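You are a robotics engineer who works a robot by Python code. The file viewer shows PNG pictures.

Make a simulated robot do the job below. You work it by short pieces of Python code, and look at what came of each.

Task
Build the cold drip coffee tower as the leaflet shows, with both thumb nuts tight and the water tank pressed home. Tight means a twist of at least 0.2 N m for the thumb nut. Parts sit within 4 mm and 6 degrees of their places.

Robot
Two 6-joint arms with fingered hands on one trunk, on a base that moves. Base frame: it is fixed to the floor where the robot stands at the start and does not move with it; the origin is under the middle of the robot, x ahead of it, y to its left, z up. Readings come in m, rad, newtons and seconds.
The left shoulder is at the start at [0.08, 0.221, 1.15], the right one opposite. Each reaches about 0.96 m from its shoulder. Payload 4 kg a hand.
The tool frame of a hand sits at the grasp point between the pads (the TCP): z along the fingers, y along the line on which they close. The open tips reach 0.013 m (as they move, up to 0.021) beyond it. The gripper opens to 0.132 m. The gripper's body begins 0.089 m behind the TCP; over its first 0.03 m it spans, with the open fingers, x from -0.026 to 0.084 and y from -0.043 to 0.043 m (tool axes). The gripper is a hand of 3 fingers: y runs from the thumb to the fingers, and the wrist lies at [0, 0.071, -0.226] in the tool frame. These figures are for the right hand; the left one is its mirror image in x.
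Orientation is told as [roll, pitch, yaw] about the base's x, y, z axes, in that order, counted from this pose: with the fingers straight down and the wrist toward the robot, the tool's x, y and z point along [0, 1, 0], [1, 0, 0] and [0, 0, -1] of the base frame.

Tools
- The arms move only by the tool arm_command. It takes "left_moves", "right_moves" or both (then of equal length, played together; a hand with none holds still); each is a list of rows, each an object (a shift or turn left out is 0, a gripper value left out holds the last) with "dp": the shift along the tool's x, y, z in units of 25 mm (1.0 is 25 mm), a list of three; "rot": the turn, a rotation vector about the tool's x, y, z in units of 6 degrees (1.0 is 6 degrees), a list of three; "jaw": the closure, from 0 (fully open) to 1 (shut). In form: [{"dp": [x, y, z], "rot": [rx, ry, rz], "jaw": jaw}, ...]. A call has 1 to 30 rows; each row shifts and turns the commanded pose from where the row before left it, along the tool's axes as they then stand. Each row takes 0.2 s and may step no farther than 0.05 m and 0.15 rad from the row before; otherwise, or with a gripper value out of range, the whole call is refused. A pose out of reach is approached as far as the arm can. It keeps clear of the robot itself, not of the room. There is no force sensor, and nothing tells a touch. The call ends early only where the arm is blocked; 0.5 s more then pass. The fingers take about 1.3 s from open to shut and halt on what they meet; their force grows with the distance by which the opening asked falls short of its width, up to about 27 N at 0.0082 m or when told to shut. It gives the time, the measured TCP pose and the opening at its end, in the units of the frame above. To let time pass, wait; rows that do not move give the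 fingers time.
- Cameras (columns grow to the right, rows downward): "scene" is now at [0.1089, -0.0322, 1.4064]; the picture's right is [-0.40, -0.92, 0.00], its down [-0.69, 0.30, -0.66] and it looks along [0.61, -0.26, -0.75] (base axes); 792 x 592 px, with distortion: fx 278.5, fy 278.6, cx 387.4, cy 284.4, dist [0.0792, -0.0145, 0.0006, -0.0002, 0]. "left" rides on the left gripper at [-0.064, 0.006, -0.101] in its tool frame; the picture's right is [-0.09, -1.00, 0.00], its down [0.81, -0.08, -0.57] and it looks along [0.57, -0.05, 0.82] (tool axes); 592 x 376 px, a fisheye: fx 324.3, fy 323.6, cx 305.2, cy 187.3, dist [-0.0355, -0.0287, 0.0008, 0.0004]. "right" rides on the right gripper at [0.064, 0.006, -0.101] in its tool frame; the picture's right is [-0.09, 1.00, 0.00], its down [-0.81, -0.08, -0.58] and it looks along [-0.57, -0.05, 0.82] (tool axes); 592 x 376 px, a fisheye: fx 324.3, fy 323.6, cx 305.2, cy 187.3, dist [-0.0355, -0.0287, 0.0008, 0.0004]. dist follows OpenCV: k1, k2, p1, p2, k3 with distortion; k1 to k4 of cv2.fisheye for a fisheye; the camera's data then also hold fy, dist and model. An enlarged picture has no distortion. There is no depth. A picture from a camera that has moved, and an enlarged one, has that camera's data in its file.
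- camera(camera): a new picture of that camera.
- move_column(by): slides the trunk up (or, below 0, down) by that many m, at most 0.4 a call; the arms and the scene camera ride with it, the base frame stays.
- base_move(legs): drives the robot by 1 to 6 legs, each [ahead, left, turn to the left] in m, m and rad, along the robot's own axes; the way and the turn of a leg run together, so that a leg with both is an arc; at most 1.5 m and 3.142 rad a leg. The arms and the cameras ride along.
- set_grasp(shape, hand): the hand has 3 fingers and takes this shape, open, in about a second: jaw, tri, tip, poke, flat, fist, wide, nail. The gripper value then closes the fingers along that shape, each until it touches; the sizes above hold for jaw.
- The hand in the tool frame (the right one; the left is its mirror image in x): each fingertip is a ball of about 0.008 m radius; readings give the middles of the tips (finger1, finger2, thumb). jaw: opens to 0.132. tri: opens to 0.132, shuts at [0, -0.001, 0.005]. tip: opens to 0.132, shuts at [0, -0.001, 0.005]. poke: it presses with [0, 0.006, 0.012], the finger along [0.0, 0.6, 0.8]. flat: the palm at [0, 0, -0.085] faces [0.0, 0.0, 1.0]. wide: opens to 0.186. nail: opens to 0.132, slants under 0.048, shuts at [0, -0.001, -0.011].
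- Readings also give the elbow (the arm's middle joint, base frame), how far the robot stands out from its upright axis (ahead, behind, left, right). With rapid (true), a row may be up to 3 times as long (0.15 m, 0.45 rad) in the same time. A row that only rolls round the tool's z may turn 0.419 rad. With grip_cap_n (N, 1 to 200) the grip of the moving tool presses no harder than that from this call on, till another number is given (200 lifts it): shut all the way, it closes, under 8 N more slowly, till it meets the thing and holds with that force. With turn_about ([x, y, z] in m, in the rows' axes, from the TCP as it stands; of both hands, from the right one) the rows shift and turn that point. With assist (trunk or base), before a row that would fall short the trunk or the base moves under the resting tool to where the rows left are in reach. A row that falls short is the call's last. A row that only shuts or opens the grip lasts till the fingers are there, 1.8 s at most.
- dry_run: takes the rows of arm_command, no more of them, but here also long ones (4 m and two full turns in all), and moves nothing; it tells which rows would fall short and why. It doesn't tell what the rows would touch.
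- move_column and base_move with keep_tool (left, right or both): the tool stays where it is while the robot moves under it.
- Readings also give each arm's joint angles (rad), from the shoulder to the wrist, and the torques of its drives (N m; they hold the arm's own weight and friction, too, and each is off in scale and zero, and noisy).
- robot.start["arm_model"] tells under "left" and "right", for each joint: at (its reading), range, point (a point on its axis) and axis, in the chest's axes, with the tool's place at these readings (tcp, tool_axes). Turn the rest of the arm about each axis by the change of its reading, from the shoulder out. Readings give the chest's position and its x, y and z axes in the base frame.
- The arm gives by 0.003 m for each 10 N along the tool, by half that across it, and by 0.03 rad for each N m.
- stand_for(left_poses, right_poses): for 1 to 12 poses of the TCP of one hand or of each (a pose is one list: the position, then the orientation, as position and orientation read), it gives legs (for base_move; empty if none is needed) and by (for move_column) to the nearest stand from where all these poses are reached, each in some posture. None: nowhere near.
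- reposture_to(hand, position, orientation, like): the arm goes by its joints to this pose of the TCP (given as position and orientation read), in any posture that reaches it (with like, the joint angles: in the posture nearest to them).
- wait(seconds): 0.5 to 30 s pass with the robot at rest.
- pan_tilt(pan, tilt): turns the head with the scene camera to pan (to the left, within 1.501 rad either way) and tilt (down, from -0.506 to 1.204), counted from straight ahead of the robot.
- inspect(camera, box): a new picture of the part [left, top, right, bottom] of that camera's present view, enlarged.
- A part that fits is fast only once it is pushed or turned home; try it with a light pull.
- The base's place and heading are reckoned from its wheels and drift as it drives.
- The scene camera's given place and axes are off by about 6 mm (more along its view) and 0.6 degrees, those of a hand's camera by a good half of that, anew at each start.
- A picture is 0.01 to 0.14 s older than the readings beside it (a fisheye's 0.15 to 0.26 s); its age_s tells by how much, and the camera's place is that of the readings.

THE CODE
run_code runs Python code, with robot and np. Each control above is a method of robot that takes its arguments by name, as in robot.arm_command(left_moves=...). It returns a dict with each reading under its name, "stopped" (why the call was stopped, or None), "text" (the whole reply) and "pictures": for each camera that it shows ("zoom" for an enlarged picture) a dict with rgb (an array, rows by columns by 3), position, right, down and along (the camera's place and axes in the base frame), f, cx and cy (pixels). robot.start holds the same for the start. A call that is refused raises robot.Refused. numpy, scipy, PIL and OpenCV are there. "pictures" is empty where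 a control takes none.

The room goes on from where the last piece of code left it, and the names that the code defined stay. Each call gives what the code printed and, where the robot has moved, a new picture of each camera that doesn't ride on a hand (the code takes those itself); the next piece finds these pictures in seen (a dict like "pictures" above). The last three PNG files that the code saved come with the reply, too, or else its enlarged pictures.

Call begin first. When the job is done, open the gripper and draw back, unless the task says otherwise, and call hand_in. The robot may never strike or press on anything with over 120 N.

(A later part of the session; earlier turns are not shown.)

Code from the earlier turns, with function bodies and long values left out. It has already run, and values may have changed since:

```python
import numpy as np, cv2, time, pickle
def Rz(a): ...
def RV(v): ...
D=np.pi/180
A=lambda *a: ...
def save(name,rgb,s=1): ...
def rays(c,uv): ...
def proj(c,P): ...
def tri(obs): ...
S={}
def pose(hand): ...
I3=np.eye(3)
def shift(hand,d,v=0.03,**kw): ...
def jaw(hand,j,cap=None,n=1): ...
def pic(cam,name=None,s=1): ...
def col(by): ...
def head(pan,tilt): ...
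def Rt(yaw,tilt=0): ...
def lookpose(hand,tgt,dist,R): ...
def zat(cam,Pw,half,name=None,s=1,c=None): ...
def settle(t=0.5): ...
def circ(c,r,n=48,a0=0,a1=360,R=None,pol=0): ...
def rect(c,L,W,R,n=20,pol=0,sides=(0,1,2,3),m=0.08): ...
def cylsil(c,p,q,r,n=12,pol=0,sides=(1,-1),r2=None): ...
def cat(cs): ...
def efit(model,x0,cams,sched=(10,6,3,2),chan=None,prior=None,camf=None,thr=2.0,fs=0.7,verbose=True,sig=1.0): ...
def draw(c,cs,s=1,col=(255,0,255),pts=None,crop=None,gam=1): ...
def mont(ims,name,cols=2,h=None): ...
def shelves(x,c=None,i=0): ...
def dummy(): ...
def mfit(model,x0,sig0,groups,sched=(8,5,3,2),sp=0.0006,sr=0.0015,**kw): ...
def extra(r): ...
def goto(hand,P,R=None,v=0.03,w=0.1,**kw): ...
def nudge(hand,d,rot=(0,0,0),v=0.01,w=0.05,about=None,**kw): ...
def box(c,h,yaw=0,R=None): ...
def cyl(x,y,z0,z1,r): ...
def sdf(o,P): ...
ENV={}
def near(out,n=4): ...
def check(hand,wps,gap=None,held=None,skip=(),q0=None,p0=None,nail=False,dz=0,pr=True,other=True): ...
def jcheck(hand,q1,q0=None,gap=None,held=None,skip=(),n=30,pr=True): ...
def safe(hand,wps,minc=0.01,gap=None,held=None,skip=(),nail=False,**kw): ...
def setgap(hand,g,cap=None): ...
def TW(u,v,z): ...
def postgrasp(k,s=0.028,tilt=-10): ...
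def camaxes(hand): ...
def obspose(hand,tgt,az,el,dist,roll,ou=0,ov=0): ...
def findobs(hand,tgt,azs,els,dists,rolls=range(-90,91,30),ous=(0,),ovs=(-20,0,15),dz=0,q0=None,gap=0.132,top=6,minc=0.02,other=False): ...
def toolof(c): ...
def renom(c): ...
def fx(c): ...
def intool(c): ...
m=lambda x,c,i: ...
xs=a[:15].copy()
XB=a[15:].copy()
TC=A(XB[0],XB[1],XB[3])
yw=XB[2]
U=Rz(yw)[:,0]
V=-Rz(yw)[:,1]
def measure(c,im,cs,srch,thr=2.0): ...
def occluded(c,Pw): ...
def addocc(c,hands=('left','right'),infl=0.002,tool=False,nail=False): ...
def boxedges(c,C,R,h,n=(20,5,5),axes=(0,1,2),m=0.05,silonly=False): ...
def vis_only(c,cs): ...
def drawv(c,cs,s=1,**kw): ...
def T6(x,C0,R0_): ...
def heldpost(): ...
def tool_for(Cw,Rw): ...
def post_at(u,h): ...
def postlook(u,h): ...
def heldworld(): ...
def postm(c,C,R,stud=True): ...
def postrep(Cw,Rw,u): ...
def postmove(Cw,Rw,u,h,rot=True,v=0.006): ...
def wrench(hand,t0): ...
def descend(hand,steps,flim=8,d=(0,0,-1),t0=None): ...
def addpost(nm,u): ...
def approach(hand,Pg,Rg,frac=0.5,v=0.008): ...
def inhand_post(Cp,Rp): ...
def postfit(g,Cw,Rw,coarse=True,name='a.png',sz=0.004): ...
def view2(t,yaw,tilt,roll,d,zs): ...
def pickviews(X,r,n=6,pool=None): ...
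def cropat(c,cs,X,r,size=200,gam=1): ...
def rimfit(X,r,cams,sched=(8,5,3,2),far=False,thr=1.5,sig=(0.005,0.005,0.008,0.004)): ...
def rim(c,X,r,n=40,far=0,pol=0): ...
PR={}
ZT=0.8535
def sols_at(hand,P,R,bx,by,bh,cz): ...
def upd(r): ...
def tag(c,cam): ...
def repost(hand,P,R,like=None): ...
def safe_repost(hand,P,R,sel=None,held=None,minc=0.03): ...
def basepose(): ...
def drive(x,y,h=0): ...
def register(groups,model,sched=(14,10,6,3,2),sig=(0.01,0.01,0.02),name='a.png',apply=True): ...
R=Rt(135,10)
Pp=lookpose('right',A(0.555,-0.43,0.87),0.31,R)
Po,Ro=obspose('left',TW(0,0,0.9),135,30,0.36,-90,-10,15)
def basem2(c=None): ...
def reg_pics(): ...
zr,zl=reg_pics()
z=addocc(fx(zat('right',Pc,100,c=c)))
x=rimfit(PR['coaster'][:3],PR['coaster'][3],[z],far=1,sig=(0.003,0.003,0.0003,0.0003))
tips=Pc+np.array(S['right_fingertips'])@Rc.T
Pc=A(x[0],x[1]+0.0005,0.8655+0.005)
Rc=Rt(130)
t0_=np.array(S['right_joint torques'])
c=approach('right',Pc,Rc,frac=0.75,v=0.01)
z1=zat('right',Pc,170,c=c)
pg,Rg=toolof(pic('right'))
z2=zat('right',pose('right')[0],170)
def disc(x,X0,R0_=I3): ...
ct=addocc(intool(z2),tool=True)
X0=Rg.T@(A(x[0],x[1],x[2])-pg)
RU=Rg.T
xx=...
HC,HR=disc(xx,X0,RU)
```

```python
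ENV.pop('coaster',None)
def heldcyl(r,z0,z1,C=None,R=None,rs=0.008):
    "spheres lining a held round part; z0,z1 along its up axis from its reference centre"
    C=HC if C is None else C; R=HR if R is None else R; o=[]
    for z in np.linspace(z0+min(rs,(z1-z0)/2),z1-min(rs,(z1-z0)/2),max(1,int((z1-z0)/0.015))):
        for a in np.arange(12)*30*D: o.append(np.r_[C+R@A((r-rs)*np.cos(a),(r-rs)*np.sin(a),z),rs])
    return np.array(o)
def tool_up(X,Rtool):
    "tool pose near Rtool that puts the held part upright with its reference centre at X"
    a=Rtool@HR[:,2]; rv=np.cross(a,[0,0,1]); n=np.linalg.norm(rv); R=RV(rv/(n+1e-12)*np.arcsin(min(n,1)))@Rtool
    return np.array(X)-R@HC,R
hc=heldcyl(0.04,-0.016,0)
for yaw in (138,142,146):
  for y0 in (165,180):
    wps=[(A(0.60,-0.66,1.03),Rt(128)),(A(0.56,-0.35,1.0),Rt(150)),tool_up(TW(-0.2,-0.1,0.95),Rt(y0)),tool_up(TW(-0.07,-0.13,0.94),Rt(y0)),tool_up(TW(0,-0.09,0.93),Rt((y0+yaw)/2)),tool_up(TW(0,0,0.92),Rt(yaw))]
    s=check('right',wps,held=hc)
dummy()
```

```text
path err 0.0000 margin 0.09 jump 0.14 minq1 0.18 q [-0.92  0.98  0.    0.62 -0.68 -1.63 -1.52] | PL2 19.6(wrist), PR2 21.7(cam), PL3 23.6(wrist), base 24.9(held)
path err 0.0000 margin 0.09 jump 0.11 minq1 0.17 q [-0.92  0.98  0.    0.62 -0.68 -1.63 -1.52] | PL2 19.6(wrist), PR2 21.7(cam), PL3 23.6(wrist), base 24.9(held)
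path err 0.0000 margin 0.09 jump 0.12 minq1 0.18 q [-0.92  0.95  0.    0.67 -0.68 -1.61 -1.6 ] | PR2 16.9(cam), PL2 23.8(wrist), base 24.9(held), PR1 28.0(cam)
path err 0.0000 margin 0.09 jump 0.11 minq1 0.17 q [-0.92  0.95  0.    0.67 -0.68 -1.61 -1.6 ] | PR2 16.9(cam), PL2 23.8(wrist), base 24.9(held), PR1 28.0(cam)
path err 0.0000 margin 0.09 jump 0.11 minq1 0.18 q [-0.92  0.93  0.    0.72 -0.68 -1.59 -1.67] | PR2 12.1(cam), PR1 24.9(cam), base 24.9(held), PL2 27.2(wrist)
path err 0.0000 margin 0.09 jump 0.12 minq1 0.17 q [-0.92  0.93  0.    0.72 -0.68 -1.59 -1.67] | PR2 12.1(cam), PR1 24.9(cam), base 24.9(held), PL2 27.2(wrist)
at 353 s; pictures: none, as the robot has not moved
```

```python
lib=r'''
def envocc(c,Pw,keys,step=0.003):
    "points hidden behind scene solids"
    d=c['position']-Pw; L=np.linalg.norm(d,axis=1); d=d/L[:,None]; hid=np.zeros(len(Pw),bool)
    for o in keys:
        o=ENV[o] if isinstance(o,str) else o
        t=np.full(len(Pw),0.002)
        for k in range(40):
            s=sdf(o,Pw+d*t[:,None]); hid|=(s<0.0003)&(t<L); t=t+np.maximum(s,0.0015)
            if (t>L).all(): break
    return hid
def hide(c,cs,keys):
    for k in cs: k['vis']=np.broadcast_to(k.get('vis',True),len(k['P']))&~envocc(c,k['P'],keys)
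    return cs
def part5(x,X0,R0_): return X0+x[:3],RV([x[3],x[4],0])@R0_
def partfit(groups,pm,X0,R0_,static,sig=(.003,.003,.001,.03,.03),sched=(8,5,3,2),name='a.png',thr=1.2,size=340,gam=0.8,sp=0.0005):
    "pm(c,X,R)->curves of the part; static(c)->curves of fixed things (evaluated once per picture)"
    cams=[fx(c) for g in groups for c in g]; stc=[static(c) for c in cams]
    vis=[[k.get('vis',True) for k in pm(c,X0,R0_,True)] for c in cams]
    def m(x,c,i):
        cs=pm(c,*part5(x,X0,R0_),False)
        for k,v in zip(cs,vis[i]): k['vis']=v
        return cs+stc[i]
    x,cf,dv=mfit(m,np.zeros(5),sig,groups,sched,sp=sp,sr=0.0006,thr=thr)
    if name: mont([drawv(c,m(x,c,i),gam=gam) for i,c in enumerate(cf)],name,min(4,len(cf)),size)
    X,R=part5(x,X0,R0_); print('cam shifts',(dv[:,:3]*1000).round(1).tolist()); return X,R,cf
def rep(X,R,tgt):
    b=X-tgt; a=R[:,2]; print('off u,v,z mm',(A(b@U,b@V,b[2])*1000).round(2),'lean toward u,v deg',(A(a@U,a@V)/D).round(2)); return b
def settarget(X,R,tgt,level=True,v=0.005,hand='right'):
    rv=np.cross(R[:,2],[0,0,1]) if level else np.zeros(3)
    nudge(hand,np.array(tgt)-X,rv,v=v,w=0.03,about=X); settle()
def sethold(X,R,hand='right'):
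    global HC,HR
    p,Rr=toolof(pic(hand)); HC,HR=Rr.T@(X-p),Rr.T@R
def heldworld(hand='right'):
    p,R=pose(hand); return p+R@HC,R@HR
def rimR(c,X,R,r,z=0,far=0,n=48):
    C=X+R[:,2]*z; k=circ(C,r,n,R=R)
    if far:
        d=c['position']-C; k['vis']=((k['O']@d)<r) if far>0 else ((k['O']@d)>r)
    return k
'''
open('lib14.py','w').write(lib); exec(lib)
wps=[(A(0.60,-0.66,1.03),Rt(128)),(A(0.56,-0.35,1.0),Rt(150)),tool_up(TW(-0.2,-0.1,0.95),Rt(170)),tool_up(TW(-0.07,-0.13,0.94),Rt(170)),tool_up(TW(0,-0.09,0.93),Rt(154)),tool_up(TW(0,0,0.92),Rt(138))]
safe('right',wps[:4],held=hc,v=0.025); safe('right',wps[4:],held=hc,v=0.015)
goto('right',*tool_up(TW(0,0,0.8956+0.012),Rt(138)),v=0.008); head(0.45,0.85); settle()
RING=(0.0049,0.0407,0.0435)
def pm_coaster(c,X,R,first): return [rimR(c,X,R,0.0397),rimR(c,X,R,0.0397,-0.016,far=-1)]
def look3(tgt,hr=150,hl=60,hs=None):
    g=[[addocc(zat('right',tgt,hr))],[addocc(zat('left',tgt,hl))]]
    if hs: g.append([addocc(zat('scene',tgt,hs))])
    return g
def st_base(held):
    def f(c): return hide(c,basem2()+[circ(TC+A(0,0,RING[0]),RING[1],60),circ(TC+A(0,0,RING[0]),RING[2],60)],['PL1','PR1']+held)
    return f
X,R=heldworld(); g=look3(X,188,110)
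X,R,cf=partfit(g,pm_coaster,X,R,st_base([cyl(X[0],X[1],X[2]-0.016,X[2],0.04)]),size=550); rep(X,R,TW(0,0,0.8956))
```

```text
path err 0.0000 margin 0.09 jump 0.10 minq1 0.18 q [-1.06  0.47  0.    1.6  -0.65 -1.76 -2.14] | carafeN 39.9(held), PR1 44.0(thp0), tank 47.5(held), PR2 47.7(thp0)
path err 0.0000 margin 0.25 jump 0.14 minq1 0.52 q [-0.91  0.98  0.    0.62 -0.68 -1.63 -1.53] | PL2 19.6(wrist), PR2 21.7(cam), PL3 23.6(wrist), base 24.9(held)
fit: inliers ['118/296 0.28', '133/296 0.39']
cam shifts [[-0.3, -0.6, 0.3], [0.3, 0.4, 0.6]]
off u,v,z mm [-1.18 -0.32 11.54] lean toward u,v deg [ 0.02 -0.23]
at 371 s; pictures: scene, a.png
```

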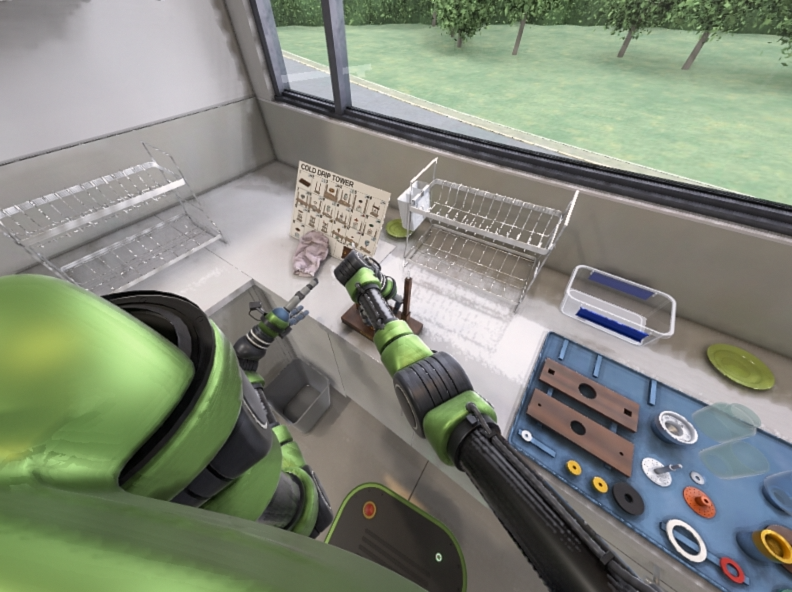

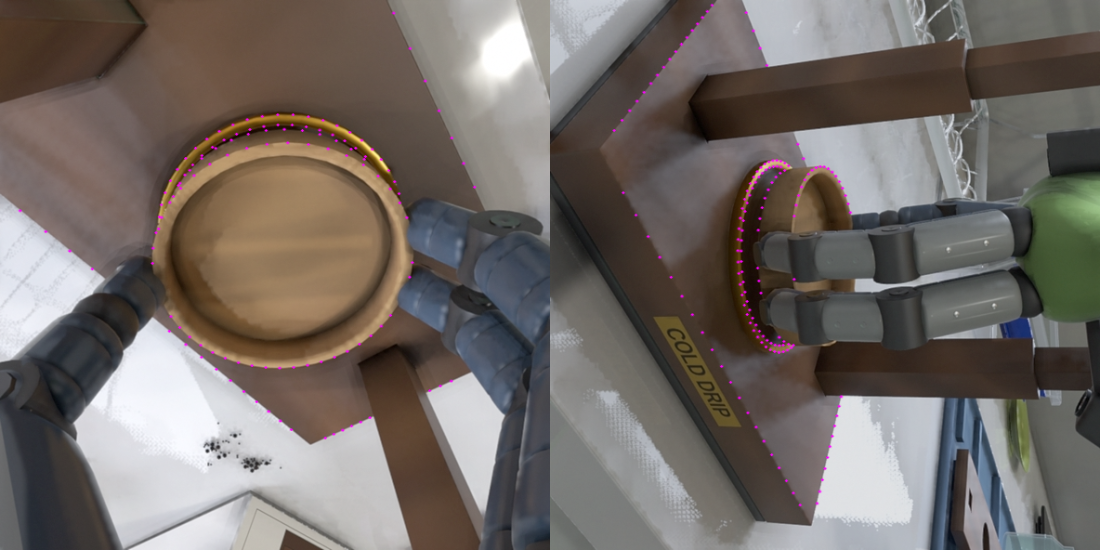

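```python
sethold(X,R); settarget(X,R,TW(0,0,0.8956+0.007),level=False)
X,R=heldworld(); g=look3(X,188,110)
X,R,cf=partfit(g,pm_coaster,X,R,st_base([cyl(X[0],X[1],X[2]-0.016,X[2],0.04)]),name=None); b=rep(X,R,TW(0,0,0.8956))
if np.hypot(*b[:2])>0.0004: nudge('right',-b*[1,1,0]); settle()
t0_=np.array(S['right_joint torques'])
descend('right',[0.002,0.002,0.002,0.0015,0.0015,0.0015],flim=2.5,t0=t0_)
X,R=heldworld(); g=look3(X,188,110)
X,R,cf=partfit(g,pm_coaster,X,R,st_base([cyl(X[0],X[1],X[2]-0.016,X[2],0.04)]),size=450); b=rep(X,R,TW(0,0,0.8956))
```

```text
fit: inliers ['109/296 0.31', '125/296 0.36']
cam shifts [[-0.4, -0.1, 0.2], [0.2, 0.4, 0.7]]
off u,v,z mm [0.52 0.09 7.25] lean toward u,v deg [ 0.08 -0.27]
cmd 2.0 moved [-1.4  1.3 -2.4] F [-0.1  0.3 -0. ] gap 0.0721
cmd 4.0 moved [-1.7  1.  -2.7] F [0.  0.5 0.2] gap 0.0721
cmd 6.0 moved [-1.3  0.3 -4.5] F [1.6 0.  0.4] gap 0.0720
cmd 7.5 moved [-1.9  0.1 -6.8] F [1.5 0.5 2.1] gap 0.0715
cmd 9.0 moved [-0.6 -0.2 -7.8] F [0.1 0.8 2.5] gap 0.0715
fit: inliers ['101/296 0.30', '118/296 0.36']
cam shifts [[-0.7, -0.2, 0.5], [0.1, 0.2, 0.6]]
off u,v,z mm [-0.55 -0.5   0.15] lean toward u,v deg [ 0.03 -0.04]
at 379 s; pictures: scene, a.png
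```

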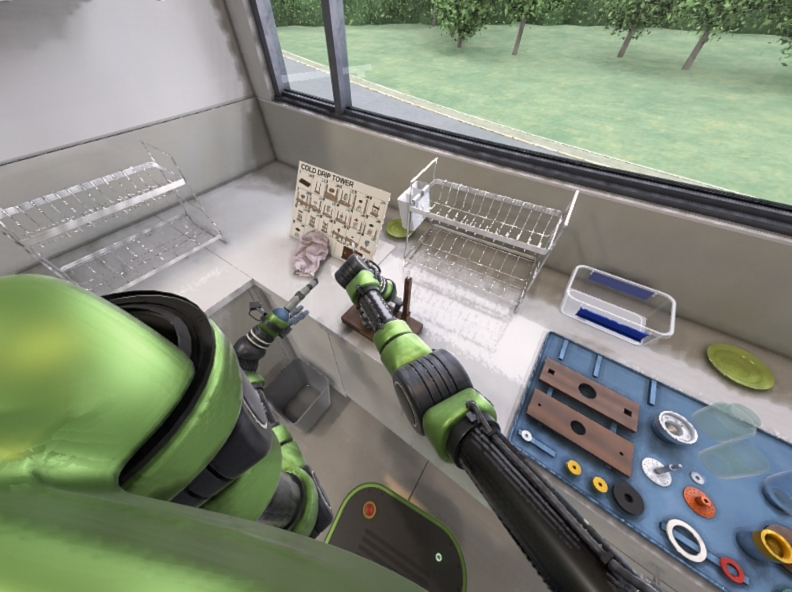

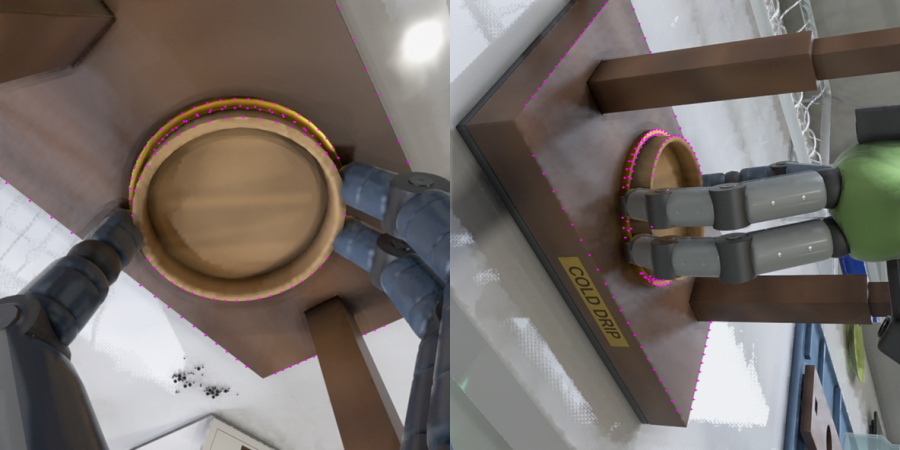

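```python
nudge('right',[0,0,0.0008]); setgap('right',0.078); setgap('right',0.088); nudge('right',[0,0,0.03],v=0.008); settle()
g=look3(TW(0,0,0.89),150,60); CO=g
ENV['coaster']=cyl(TC[0],TC[1],0.87,0.8956,0.04)
def ringsfit(groups,X,rings,sig=None,sched=(8,5,3,2),thr=1.2,static=None,name='a.png',size=400,sp=0.0005,gam=0.8,sils=()):
    "upright round part: X=(x,y); rings: (r,z,far); sils: (index of radius, z0, z1)"
    x0=np.r_[X[0],X[1],[v for k in rings for v in k[:2]]]; cams=[fx(c) for g in groups for c in g]; stc=[static(c) if static else [] for c in cams]
    def m(x,c,i):
        cs=[rimR(c,A(x[0],x[1],x[3+2*j]),I3,x[2+2*j],far=k[2]) for j,k in enumerate(rings)]
        for j,z0,z1 in sils: cs+=cylsil(c,A(x[0],x[1],z0),A(x[0],x[1],z1),x[2+2*j],14)
        return cs+stc[i]
    x,cf,dv=mfit(m,x0,[0.004,0.004]+[0.003,0.004]*len(rings) if sig is None else sig,groups,sched,sp=sp,sr=0.0006,thr=thr)
    print('xy',x[:2],'rings',x[2:].reshape(-1,2).round(4).tolist())
    if name: mont([drawv(c,m(x,c,i),gam=gam) for i,c in enumerate(cf)],name,min(4,len(cf)),size)
    return x
x=ringsfit(g,TC,[(0.0397,0.8956,0),(0.0355,0.8956,0),(0.0355,0.884,1)],static=st_base(['coaster']),name='b.png'); print((x[:2]-TC[:2])@U[:2],(x[:2]-TC[:2])@V[:2])
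safe('right',[(TW(0,-0.09,0.94),Rt(154)),(TW(-0.07,-0.13,0.95),Rt(170)),(TW(-0.2,-0.1,0.97),Rt(170))],minc=0.008,v=0.02)
safe('right',[(A(0.56,-0.35,1.03),Rt(150)),(A(0.58,-0.6,1.06),Rt(128,5))]); setgap('right',0.132); head(-0.5,0.8)
tc_=A(0.652,-0.692,0.9); CV=[]
for yaw,tilt,d in [(125,0,0.25),(110,-30,0.27)]:
    R=Rt(yaw,tilt); Pp=lookpose('right',tc_,d,R); s=check('right',[(Pp,R)])
```

```text
fit: inliers ['161/344 0.34', '125/344 0.42']
xy [0.5626 0.143 ] rings [[0.0398, 0.8956], [0.0365, 0.8951], [0.0371, 0.8832]]
-0.0005411817141678639 -0.0003495955098537477
path err 0.0000 margin 0.17 jump 0.12 minq1 0.26 q [-0.89  0.26  0.    2.03 -0.62 -1.84 -2.39] | coaster 20.7(thd0), PL2 34.8(wrist), PR2 36.7(cam), base 37.2(thd0)
path err 0.0000 margin 0.14 jump 0.05 minq1 0.22 q [ 0.38  0.57  0.    1.84 -0.4  -1.78 -2.86] | counter 108.5(thd0), carafeN 109.4(thd0), PR2 111.6(palm), PR1 115.0(thm)
path err 0.0000 margin 0.13 jump 0.05 minq1 0.56 q [ 0.63  0.62  0.    1.55 -0.21 -1.5  -2.87] | tube 59.0(f2d0), tank 69.6(thd0), carafeN 74.6(thd0), carafe 88.2(thd0)
path err 0.0000 margin 0.17 jump 0.05 minq1 0.31 q [ 0.88  0.31  0.    1.82  0.16 -1.29 -2.59] | tank 12.5(thd0), tube 41.2(f2d0), valve 49.6(f1d0), filter 64.2(f1d0)
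at 395 s; pictures: scene, b.png
```

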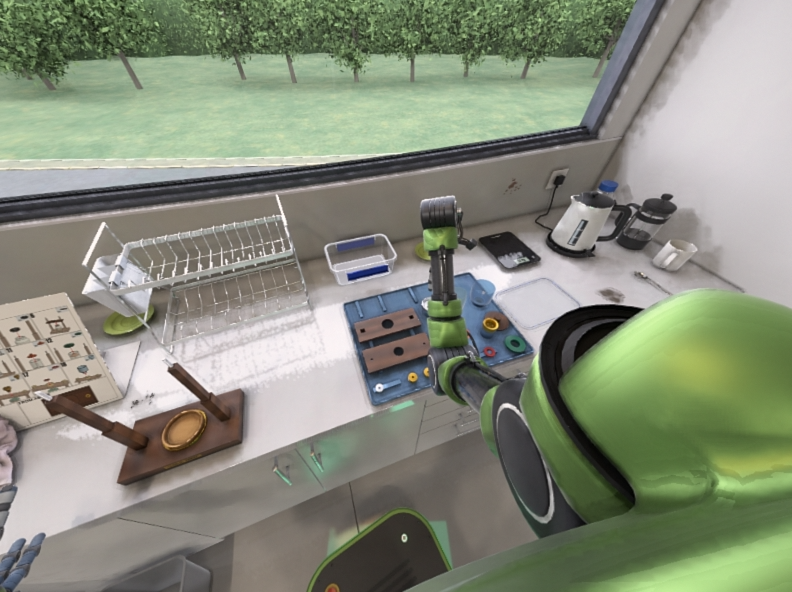

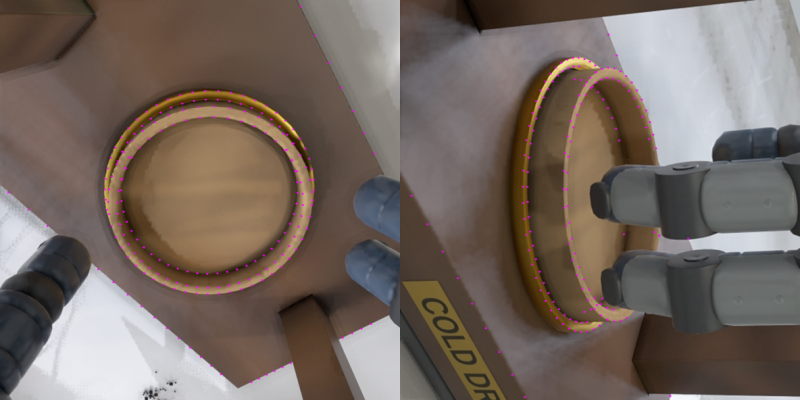

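```python
def snap(hand,tgt,half):
    settle(); c=pic(hand); return addocc(zat(hand,tgt,half,c=c),(hand,))
o=findobs('right',tc_,[100,120,140],[20,30],[0.24],rolls=(-120,-90,-60,60,90,120,150,180),ous=(0,),ovs=(-12,0,12),top=5,minc=0.025)
if o:
    safe('right',[(o[0][2]+A(0,0,0.05),o[0][3]),(o[0][2],o[0][3])],minc=0.02); CV.append(snap('right',tc_,110))
    p,R=pose('right'); shift('right',[0,0,0.07])
R=Rt(125,0); Pp=lookpose('right',tc_,0.25,R); safe('right',[(Pp,R)],minc=0.02); CV.append(snap('right',tc_,110))
mont([draw(fx(z),[circ(PR['carafe'][:3],PR['carafe'][3]),circ(A(*PR['carafe'][:2],ZT),0.034)]) for z in CV],'a.png')
```

```text
0.39 (140, 30, 0.24, 150, 0, -12) [ 0.596 -0.612  0.976] [ 0.15  0.3   0.    1.7  -1.29 -1.61 -1.51] funnel 27.5(f1d0), mid 51.6(f1d0)
0.30 (140, 20, 0.24, 180, 0, -12) [ 0.582 -0.61   0.96 ] [ 0.2   0.2   0.    1.83 -1.08 -1.71 -1.03] tube 25.4(thd0), funnel 41.3(f1d0)
0.18 (140, 30, 0.24, 180, 0, -12) [ 0.59  -0.619  0.978] [ 0.25  0.33  0.    1.79 -1.01 -1.83 -1.23] tube 38.4(thd0), funnel 59.6(f1d0)
0.07 (120, 20, 0.24, 150, 0, -12) [ 0.623 -0.587  0.958] [ 0.05  0.5   0.    1.25 -1.48 -1.93 -1.09] mid 45.6(f1d0), funnel 45.7(f1d0)
0.06 (120, 30, 0.24, 150, 0, -12) [ 0.627 -0.598  0.976] [ 0.1   0.56  0.    1.29 -1.38 -1.94 -1.28] funnel 53.6(f1d0), mid 63.4(f1d0)
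path err 0.0000 margin 0.18 jump 0.07 minq1 0.30 q [ 0.15  0.3   0.    1.7  -1.29 -1.61 -1.51] | funnel 27.5(f1d0), mid 51.6(f1d0), tube 67.6(thd0), tray 70.1(f1d0)
path err 0.0000 margin 0.13 jump 0.06 minq1 0.37 q [ 0.63  0.62  0.    1.55 -0.21 -1.5  -2.87] | tube 58.6(f1d0), tank 69.6(thd0), carafeN 86.1(f2d0), funnel 89.5(f1d0)
at 404 s; pictures: scene, a.png
```

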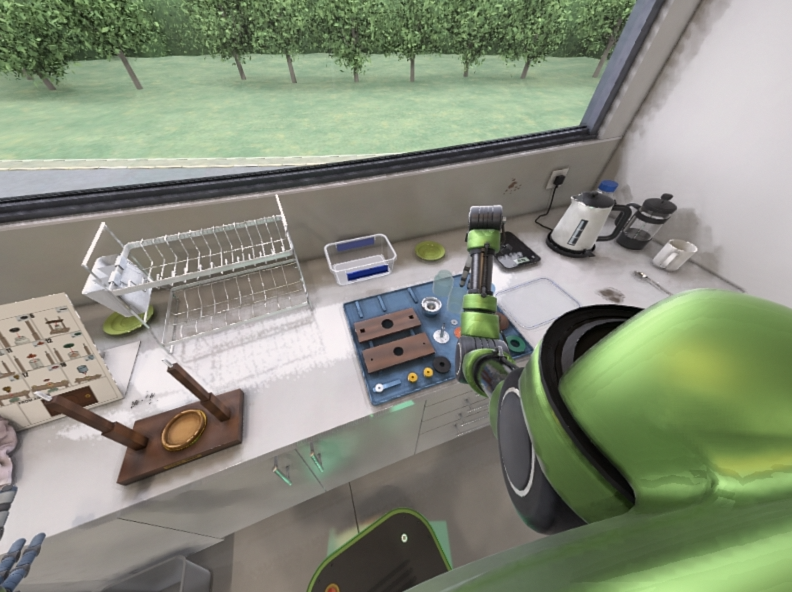

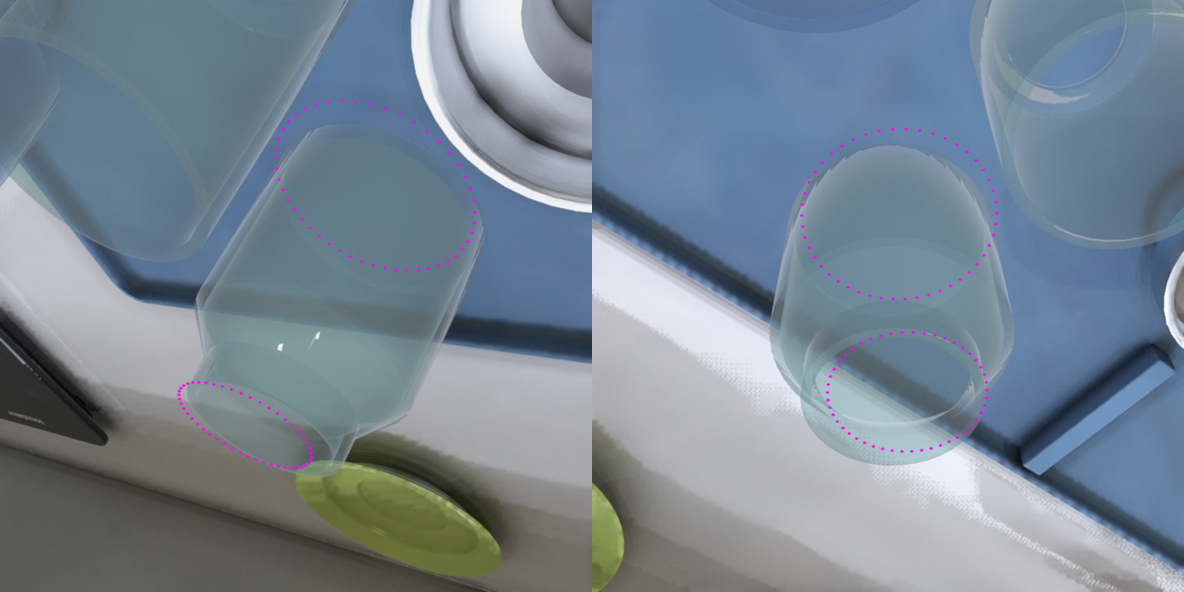

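```python
c1_,c2_=[fx(z) for z in CV]
Xn=tri([(c1_,(261,431)),(c2_,(890-592,396))]); print(Xn)
def prof(c,X,uvs):
    "radius and height of silhouette points for an upright axis at X"
    o=[]
    for d in rays(c,uvs):
        p=c['position']; t=((X[:2]-p[:2])@d[:2])/(d[:2]@d[:2]); q=p+d*t; o.append((np.hypot(*(q[:2]-X[:2])),q[2]))
    return np.array(o).round(4).tolist()
print(prof(c1_,Xn[0],[(188,393),(335,470),(208,347),(356,430),(197,300),(413,418),(295,148),(483,230)]))
x=ringsfit([[CV[0]],[CV[1]]],Xn[0],[(0.0228,Xn[0][2],1),(0.0345,ZT+0.003,-1)],sils=[(0,0.932,0.942),(1,0.862,0.915)],sched=(6,4,3,2),thr=0.8,size=550)
```

```text
(array([ 0.6589, -0.6917,  0.9398]), array([0.0008, 0.0008]))
[[0.0228, 0.9418], [0.0246, 0.9413], [0.0245, 0.9265], [0.025, 0.9272], [0.034, 0.9163], [0.0385, 0.9169], [0.0327, 0.8522], [0.0337, 0.8438]]
fit: inliers ['67/152 0.48', '70/152 0.45']
xy [ 0.6592 -0.6919] rings [[0.0233, 0.9405], [0.0342, 0.8549]]
at 404 s; pictures: a.png
```

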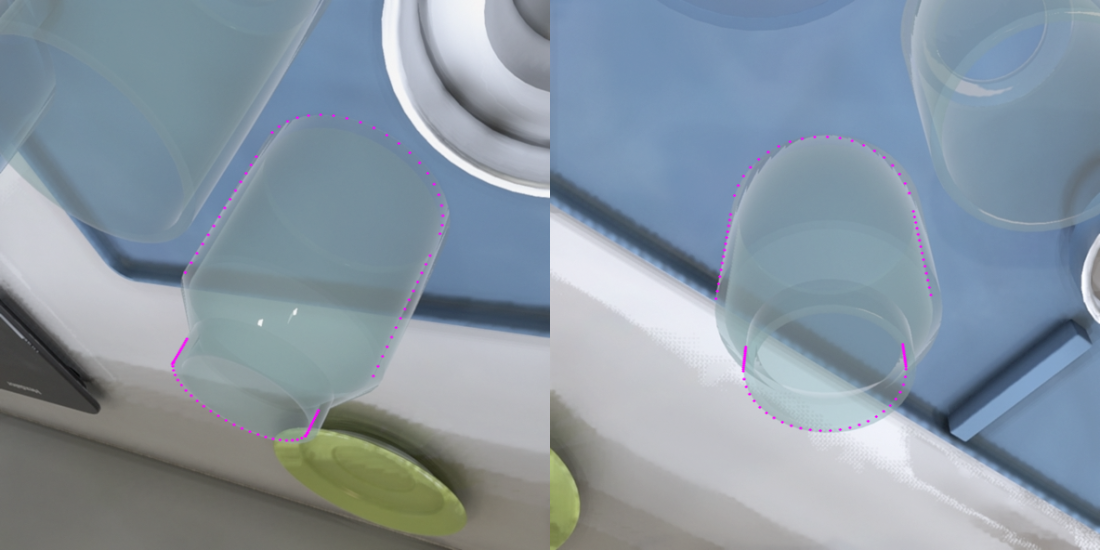

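```python
XC=A(0.6598,-0.6915,0.941)
ENV['carafe']=cyl(XC[0],XC[1],ZT,0.917,0.0356); ENV['carafeN']=cyl(XC[0],XC[1],ZT,0.941,0.0245)
Pc=A(XC[0],XC[1],0.9345+0.005); Rc=Rt(130); setgap('right',0.062)
safe('right',[(Pc+A(0,0,0.08),Rc),(Pc+A(0,0,0.03),Rc)],minc=0.01); settle()
t0_=np.array(S['right_joint torques'])
c=approach('right',Pc,Rc); z1=zat('right',Pc,170,c=c)
jaw('right',1,cap=5); jaw('right',1,cap=15); settle(); print(S['right_finger_gap'],S['right_fingertips'])
pg,Rg=toolof(pic('right'))
nudge('right',[0,0,0.015],v=0.005); nudge('right',[0,0,0.09],v=0.012); settle(); print(S['right_finger_gap'],S['right_fingertips'],wrench('right',t0_))
z2=zat('right',pose('right')[0],170); ct=addocc(intool(z2),tool=True)
HC,HR=Rg.T@(XC-pg),Rg.T.copy(); print(HC)
def pm_carafe(c,X,R,first=False): return [rimR(c,X,R,0.0245),rimR(c,X,R,0.0355,-0.0245,far=-1)]+cylsil(c,X-R[:,2]*0.083,X-R[:,2]*0.027,0.0355,14)+cylsil(c,X-R[:,2]*0.012,X,0.0245,5)
mont([z1['rgb'],drawv(ct,pm_carafe(ct,HC,HR))],'a.png',2,500)
```

```text
path err 0.0000 margin 0.14 jump 0.05 minq1 0.64 q [ 0.51  0.68  0.    1.33 -0.24 -1.35 -2.81] | carafeN 19.4(thd0), tube 36.8(f1d0), carafe 39.6(thd0), tank 68.6(f1d0)
left to go [-0.6  0.5 -1.5] [ 0.26 -0.31 -0.2 ]
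0.0432 [[0.0123, 0.0293, 0.0048], [-0.0123, 0.0296, 0.0056], [-0.0002, -0.0289, 0.0033]]
0.0432 [[0.0123, 0.0293, 0.0048], [-0.0123, 0.0296, 0.0056], [-0.0002, -0.0289, 0.0033]] [-0.0007 -0.2831 -2.3864]
[ 0.0001  0.0009 -0.0004]
at 418 s; pictures: scene, a.png
```

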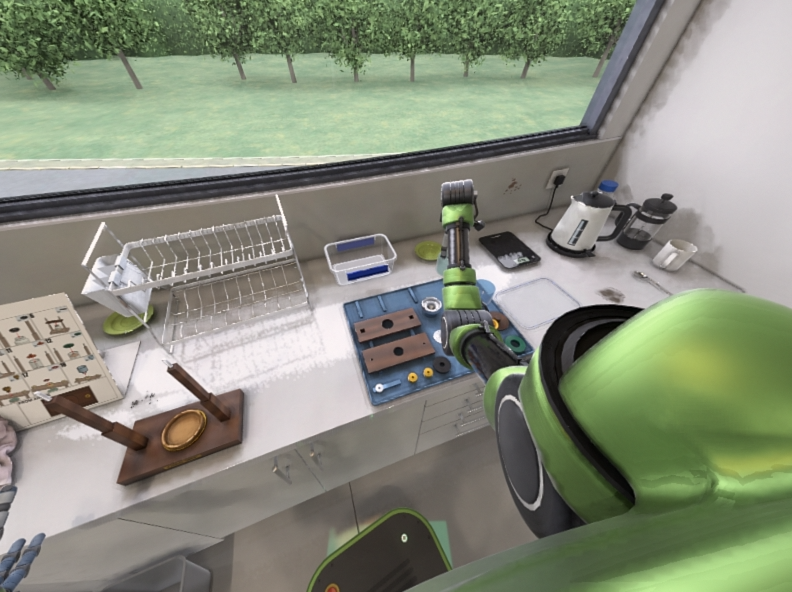

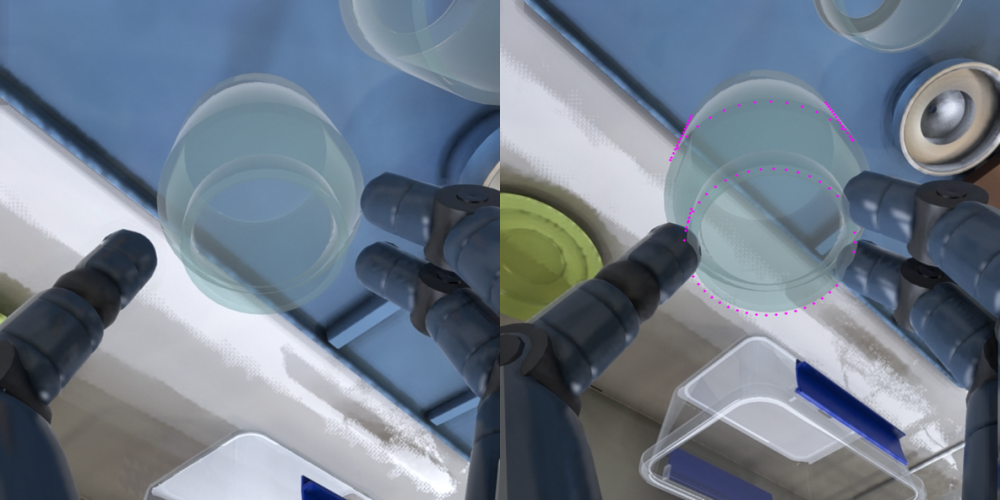

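```python
ENV.pop('carafe'); ENV.pop('carafeN')
hc=heldcyl(0.0356,-0.0875,-0.024)
shift('right',[0,0,0.015]); col(0.05)
def entry(zf,yaw=138,y0=170,up=0.012,zt=1.1):
    return [(A(0.58,-0.35,zt),Rt(150)),tool_up(TW(-0.2,-0.08,zf+up+0.02),Rt(y0)),tool_up(TW(-0.07,-0.12,zf+up+0.01),Rt(y0)),tool_up(TW(0,-0.08,zf+up),Rt((y0+yaw)/2)),tool_up(TW(0,0,zf+up),Rt(yaw))]
wps=entry(0.989,yaw=142)
safe('right',wps[:3],held=hc,v=0.025); safe('right',wps[3:],held=hc,v=0.015)
XCO=A(0.5626,0.143,0.8956)
goto('right',*tool_up(XCO+A(0,0,0.0875+0.006),Rt(142)),v=0.006); head(0.45,0.85); settle()
X,R=heldworld(); g=look3(X-A(0,0,0.06),150,90)
def st_co(c): return basem2()+[circ(XCO,0.0398,50),circ(XCO,0.0364,50)]
mont([drawv(fx(k[0]),pm_carafe(fx(k[0]),X,R)+st_co(0)) for k in g],'a.png')
```

```text
path err 0.0000 margin 0.12 jump 0.06 minq1 0.27 q [-1.05  0.51  0.    1.61 -0.67 -1.79 -2.18] | PR2 40.6(thp0), base 49.8(held), PR1 60.1(thm0), PR3 60.3(palm)
path err 0.0000 margin 0.23 jump 0.12 minq1 0.55 q [-0.92  0.96  0.    0.74 -0.7  -1.68 -1.65] | coaster 17.9(held), PR2 18.2(cam), PR3 27.9(cam), base 34.4(held)
at 436 s; pictures: scene, a.png
```

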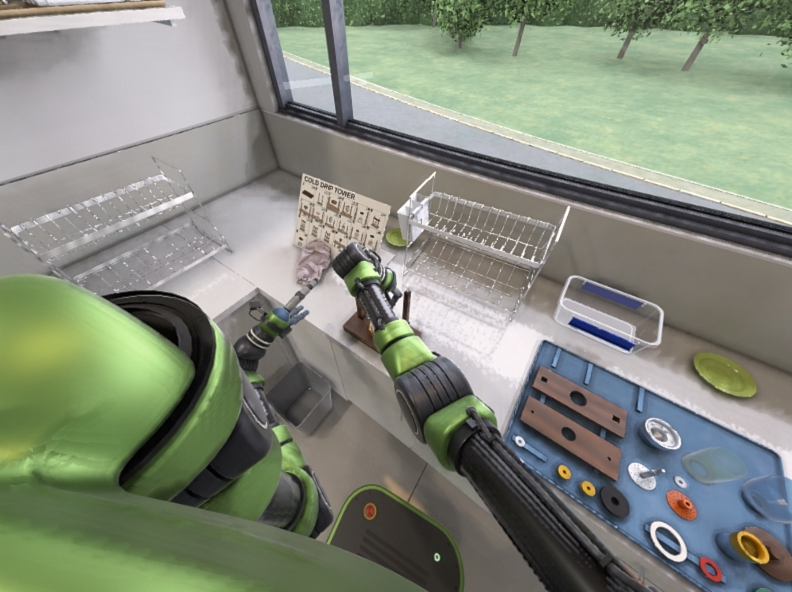

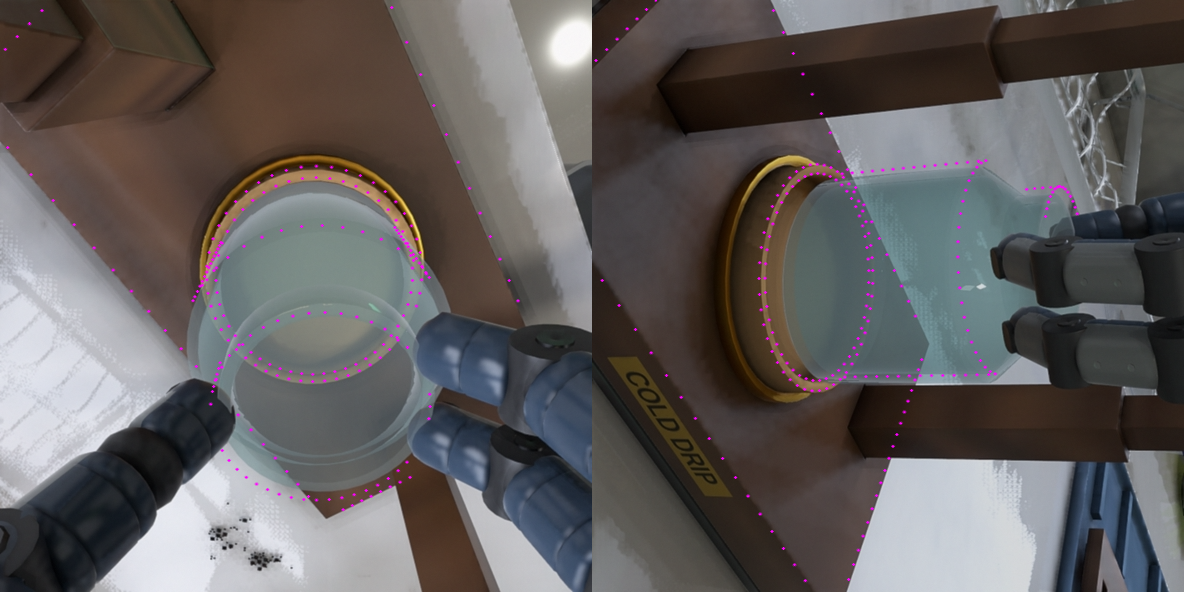

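```python
lib=r'''
def _measure0(c,im,cs,srch,thr=2.0):
    Pw,T,O,pol=cat(cs); uv=proj(c,Pw); t=proj(c,Pw+T*1e-4)-uv; t/=np.linalg.norm(t,axis=1)[:,None]+1e-12; n=np.c_[t[:,1],-t[:,0]]
    outer=np.concatenate([np.full(len(k['P']),bool(k.get('outer',False))) for k in cs])
    o=proj(c,Pw+O*1e-4)-uv; sg=np.sign((o*n).sum(1)); sg[sg==0]=1; n=n*sg[:,None]
    s=np.arange(-srch-1,srch+1.01,0.5); prof=0
    for k in(-1.5,0,1.5):
        xy=(uv[:,None]+n[:,None]*s[None,:,None]+t[:,None]*k).astype(np.float32)
        prof=prof+cv2.remap(im,xy[...,0],xy[...,1],cv2.INTER_LINEAR,borderMode=cv2.BORDER_REPLICATE).reshape(len(uv),len(s),-1)/3
    g=prof[:,2:]-prof[:,:-2]; s=s[1:-1]
    G=np.where(pol[:,None]==0,np.linalg.norm(g,axis=2)/np.sqrt(g.shape[2]),g.mean(2)*pol[:,None])
    w=np.exp(-0.5*(s/(srch*0.9))**2); i=np.argmax(G*w,1); ar=np.arange(len(i))
    if outer.any():
        pk=np.zeros_like(G,bool); pk[:,1:-1]=(G[:,1:-1]>=G[:,:-2])&(G[:,1:-1]>G[:,2:])&(G[:,1:-1]>np.maximum(thr*1.3,0.35*G.max(1))[:,None])
        io=len(s)-1-np.argmax(pk[:,::-1],1); i=np.where(outer&pk.any(1),io,i)
    for _ in range(3):
        i=np.clip(i,1,len(s)-2); i=i+(G[ar,i+1]>G[ar,i]).astype(int)-((G[ar,i-1]>G[ar,i])&(G[ar,i+1]<=G[ar,i])).astype(int)
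    ok=(i>0)&(i<len(s)-1); i=np.clip(i,1,len(s)-2)
    a,b,cc=G[ar,i-1],G[ar,i],G[ar,i+1]; d=s[i]+0.5*np.clip(0.5*(a-cc)/np.minimum(a-2*b+cc,-1e-6),-1,1)
    H,W=im.shape[:2]; ok&=(b>thr)&(uv[:,0]>3)&(uv[:,0]<W-4)&(uv[:,1]>3)&(uv[:,1]<H-4)&(((Pw-c['position'])@c['along'])>0.01)
    return uv+n*d[:,None],n,ok
def outer(cs):
    for k in cs: k['outer']=True
    return cs
'''
open('lib15.py','w').write(lib); exec(lib)
def pm_carafe(c,X,R,first=False): return outer([rimR(c,X,R,0.0243,far=1),rimR(c,X,R,0.0355,-0.0245,far=0)]+cylsil(c,X-R[:,2]*0.078,X-R[:,2]*0.027,0.0355,24)+cylsil(c,X-R[:,2]*0.012,X,0.0243,6))
def st_co(held):
    def f(c): return hide(c,basem2()+[rimR(c,XCO,I3,0.0398,far=-1),rimR(c,TC+A(0,0,RING[0]),I3,RING[2],far=-1)],['PL1','PR1']+held)
    return f
X,R,cf=partfit(g,pm_carafe,X,R,st_co([cyl(X[0],X[1],X[2]-0.0875,X[2],0.035)]),size=592,sched=(10,7,4,3),thr=1.0); b=rep(X-R[:,2]*0.0875,R,XCO)
```

```text
fit: inliers ['106/332 0.40', '118/332 0.47']
cam shifts [[-1.0, -0.3, 0.2], [0.1, 0.5, -0.4]]
off u,v,z mm [-3.83 -0.07  3.07] lean toward u,v deg [ 1.8  -1.15]
at 436 s; pictures: a.png
```

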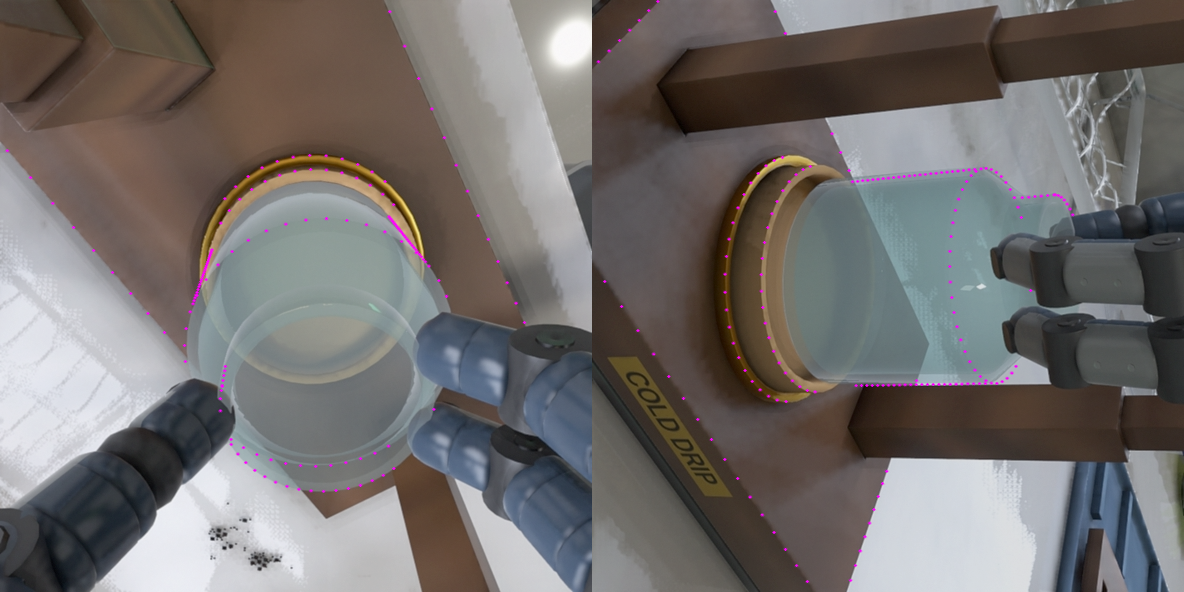

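```python
nudge('right',U*0.0025+A(0,0,0.001)); settle()
X=X+U*0.0025+A(0,0,0.001)
g=look3(XCO+A(0,0,0.01),90,52)
def enh(z,gam=1):
    im=np.asarray(z['rgb'],np.float32); b=cv2.GaussianBlur(im,(0,0),6); d=dict(z); d['rgb']=np.clip(b+(cv2.GaussianBlur(im,(0,0),0.8)-b)*2.5,0,255); return d
mont([drawv(enh(fx(k[0])),[circ(XCO,0.0398,40),circ(XCO+A(0,0,0.008),0.035,40)],1.15) for k in g],'a.png')
```

```text
at 438 s; pictures: scene, a.png
```

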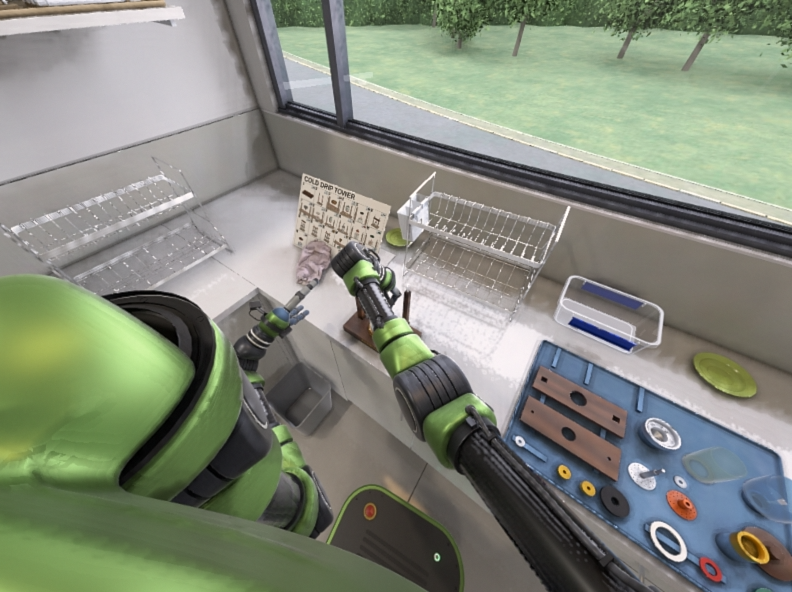

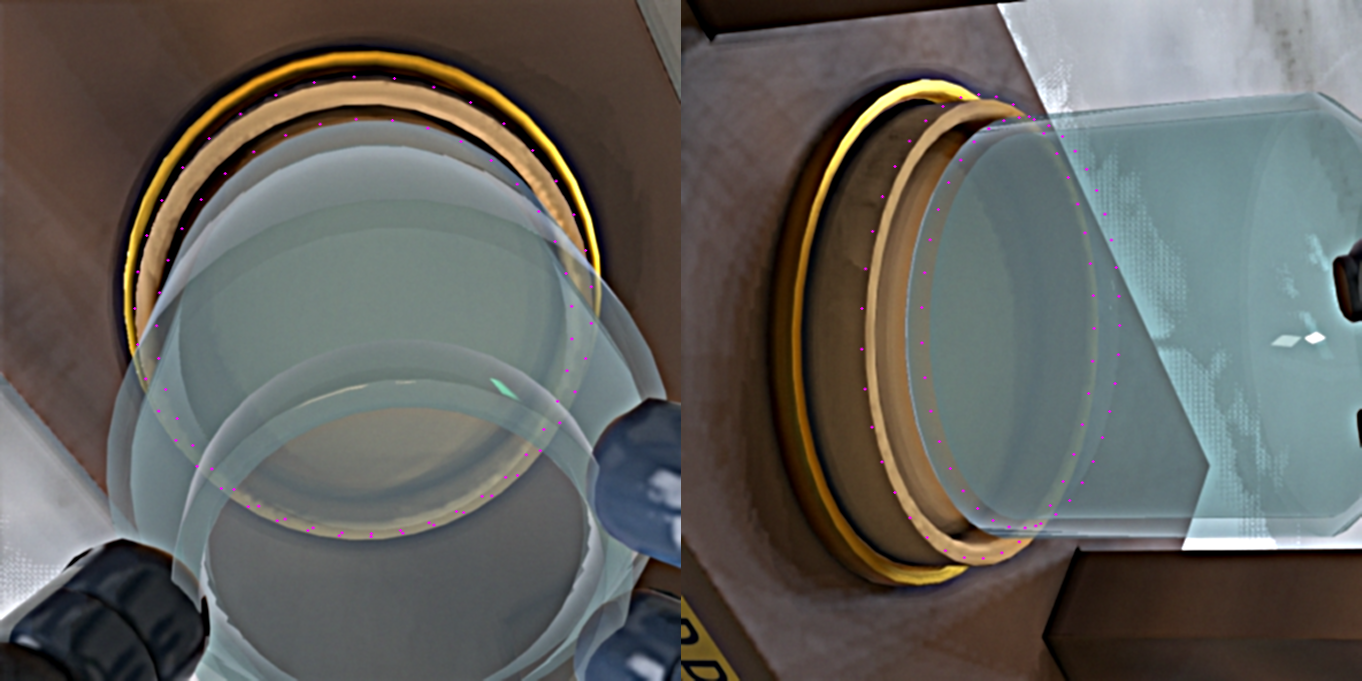

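```python
def pm_foot(c,X,R,first=False): return outer([rimR(c,X,R,0.0355,0,far=-1)]+cylsil(c,X+R[:,2]*0.003,X+R[:,2]*0.058,0.0355,24))
XF,RF,cf=partfit(g,pm_foot,XCO+A(0,0,0.0065),I3,st_co([cyl(X[0],X[1],0.902,0.97,0.0355)]),sig=(.002,.002,.002,.015,.015),size=400,sched=(10,7,4,3),thr=1.0,name='b.png'); b=rep(XF,RF,XCO)
if np.linalg.norm(b[:2])<0.002:
    nudge('right',-b*[1,1,0]+A(0,0,-0.002)); settle()
    t0_=np.array(S['right_joint torques'])
    descend('right',[0.003,0.003,0.004,0.003,0.002,0.002,0.002,0.002],flim=3.5,t0=t0_)
    z=zat('left',XCO+A(0,0,0.03),80); save('a.png',drawv(fx(z),pm_carafe(fx(z),A(*XCO[:2],0.971),I3)))
```

```text
fit: inliers ['57/272 0.43', '54/272 0.94']
cam shifts [[-0.3, -0.4, 0.1], [-0.0, 0.3, -0.5]]
off u,v,z mm [-0.62 -0.44  4.95] lean toward u,v deg [ 0.08 -0.85]
cmd 3.0 moved [-1.2  1.6 -3.6] F [ 0.2  0.1 -0.4] gap 0.0422
cmd 6.0 moved [-1.2  2.  -5.5] F [ 0.1  0.1 -0.4] gap 0.0422
cmd 10.0 moved [ -0.7   1.1 -11. ] F [-0.   0.4 -0.1] gap 0.0422
cmd 13.0 moved [ -0.5  -0.2 -12.2] F [ 0.1  0.2 -0.3] gap 0.0422
cmd 15.0 moved [  0.5  -0.1 -14.9] F [ 0.2  0.1 -0.3] gap 0.0422
cmd 17.0 moved [  1.4  -1.8 -15.9] F [ 0.5 -0.4  3. ] gap 0.0422
cmd 19.0 moved [  0.9   0.4 -16.3] F [ 0.8 -1.3  6.7] gap 0.0426
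at 447 s; pictures: scene, b.png, a.png
```

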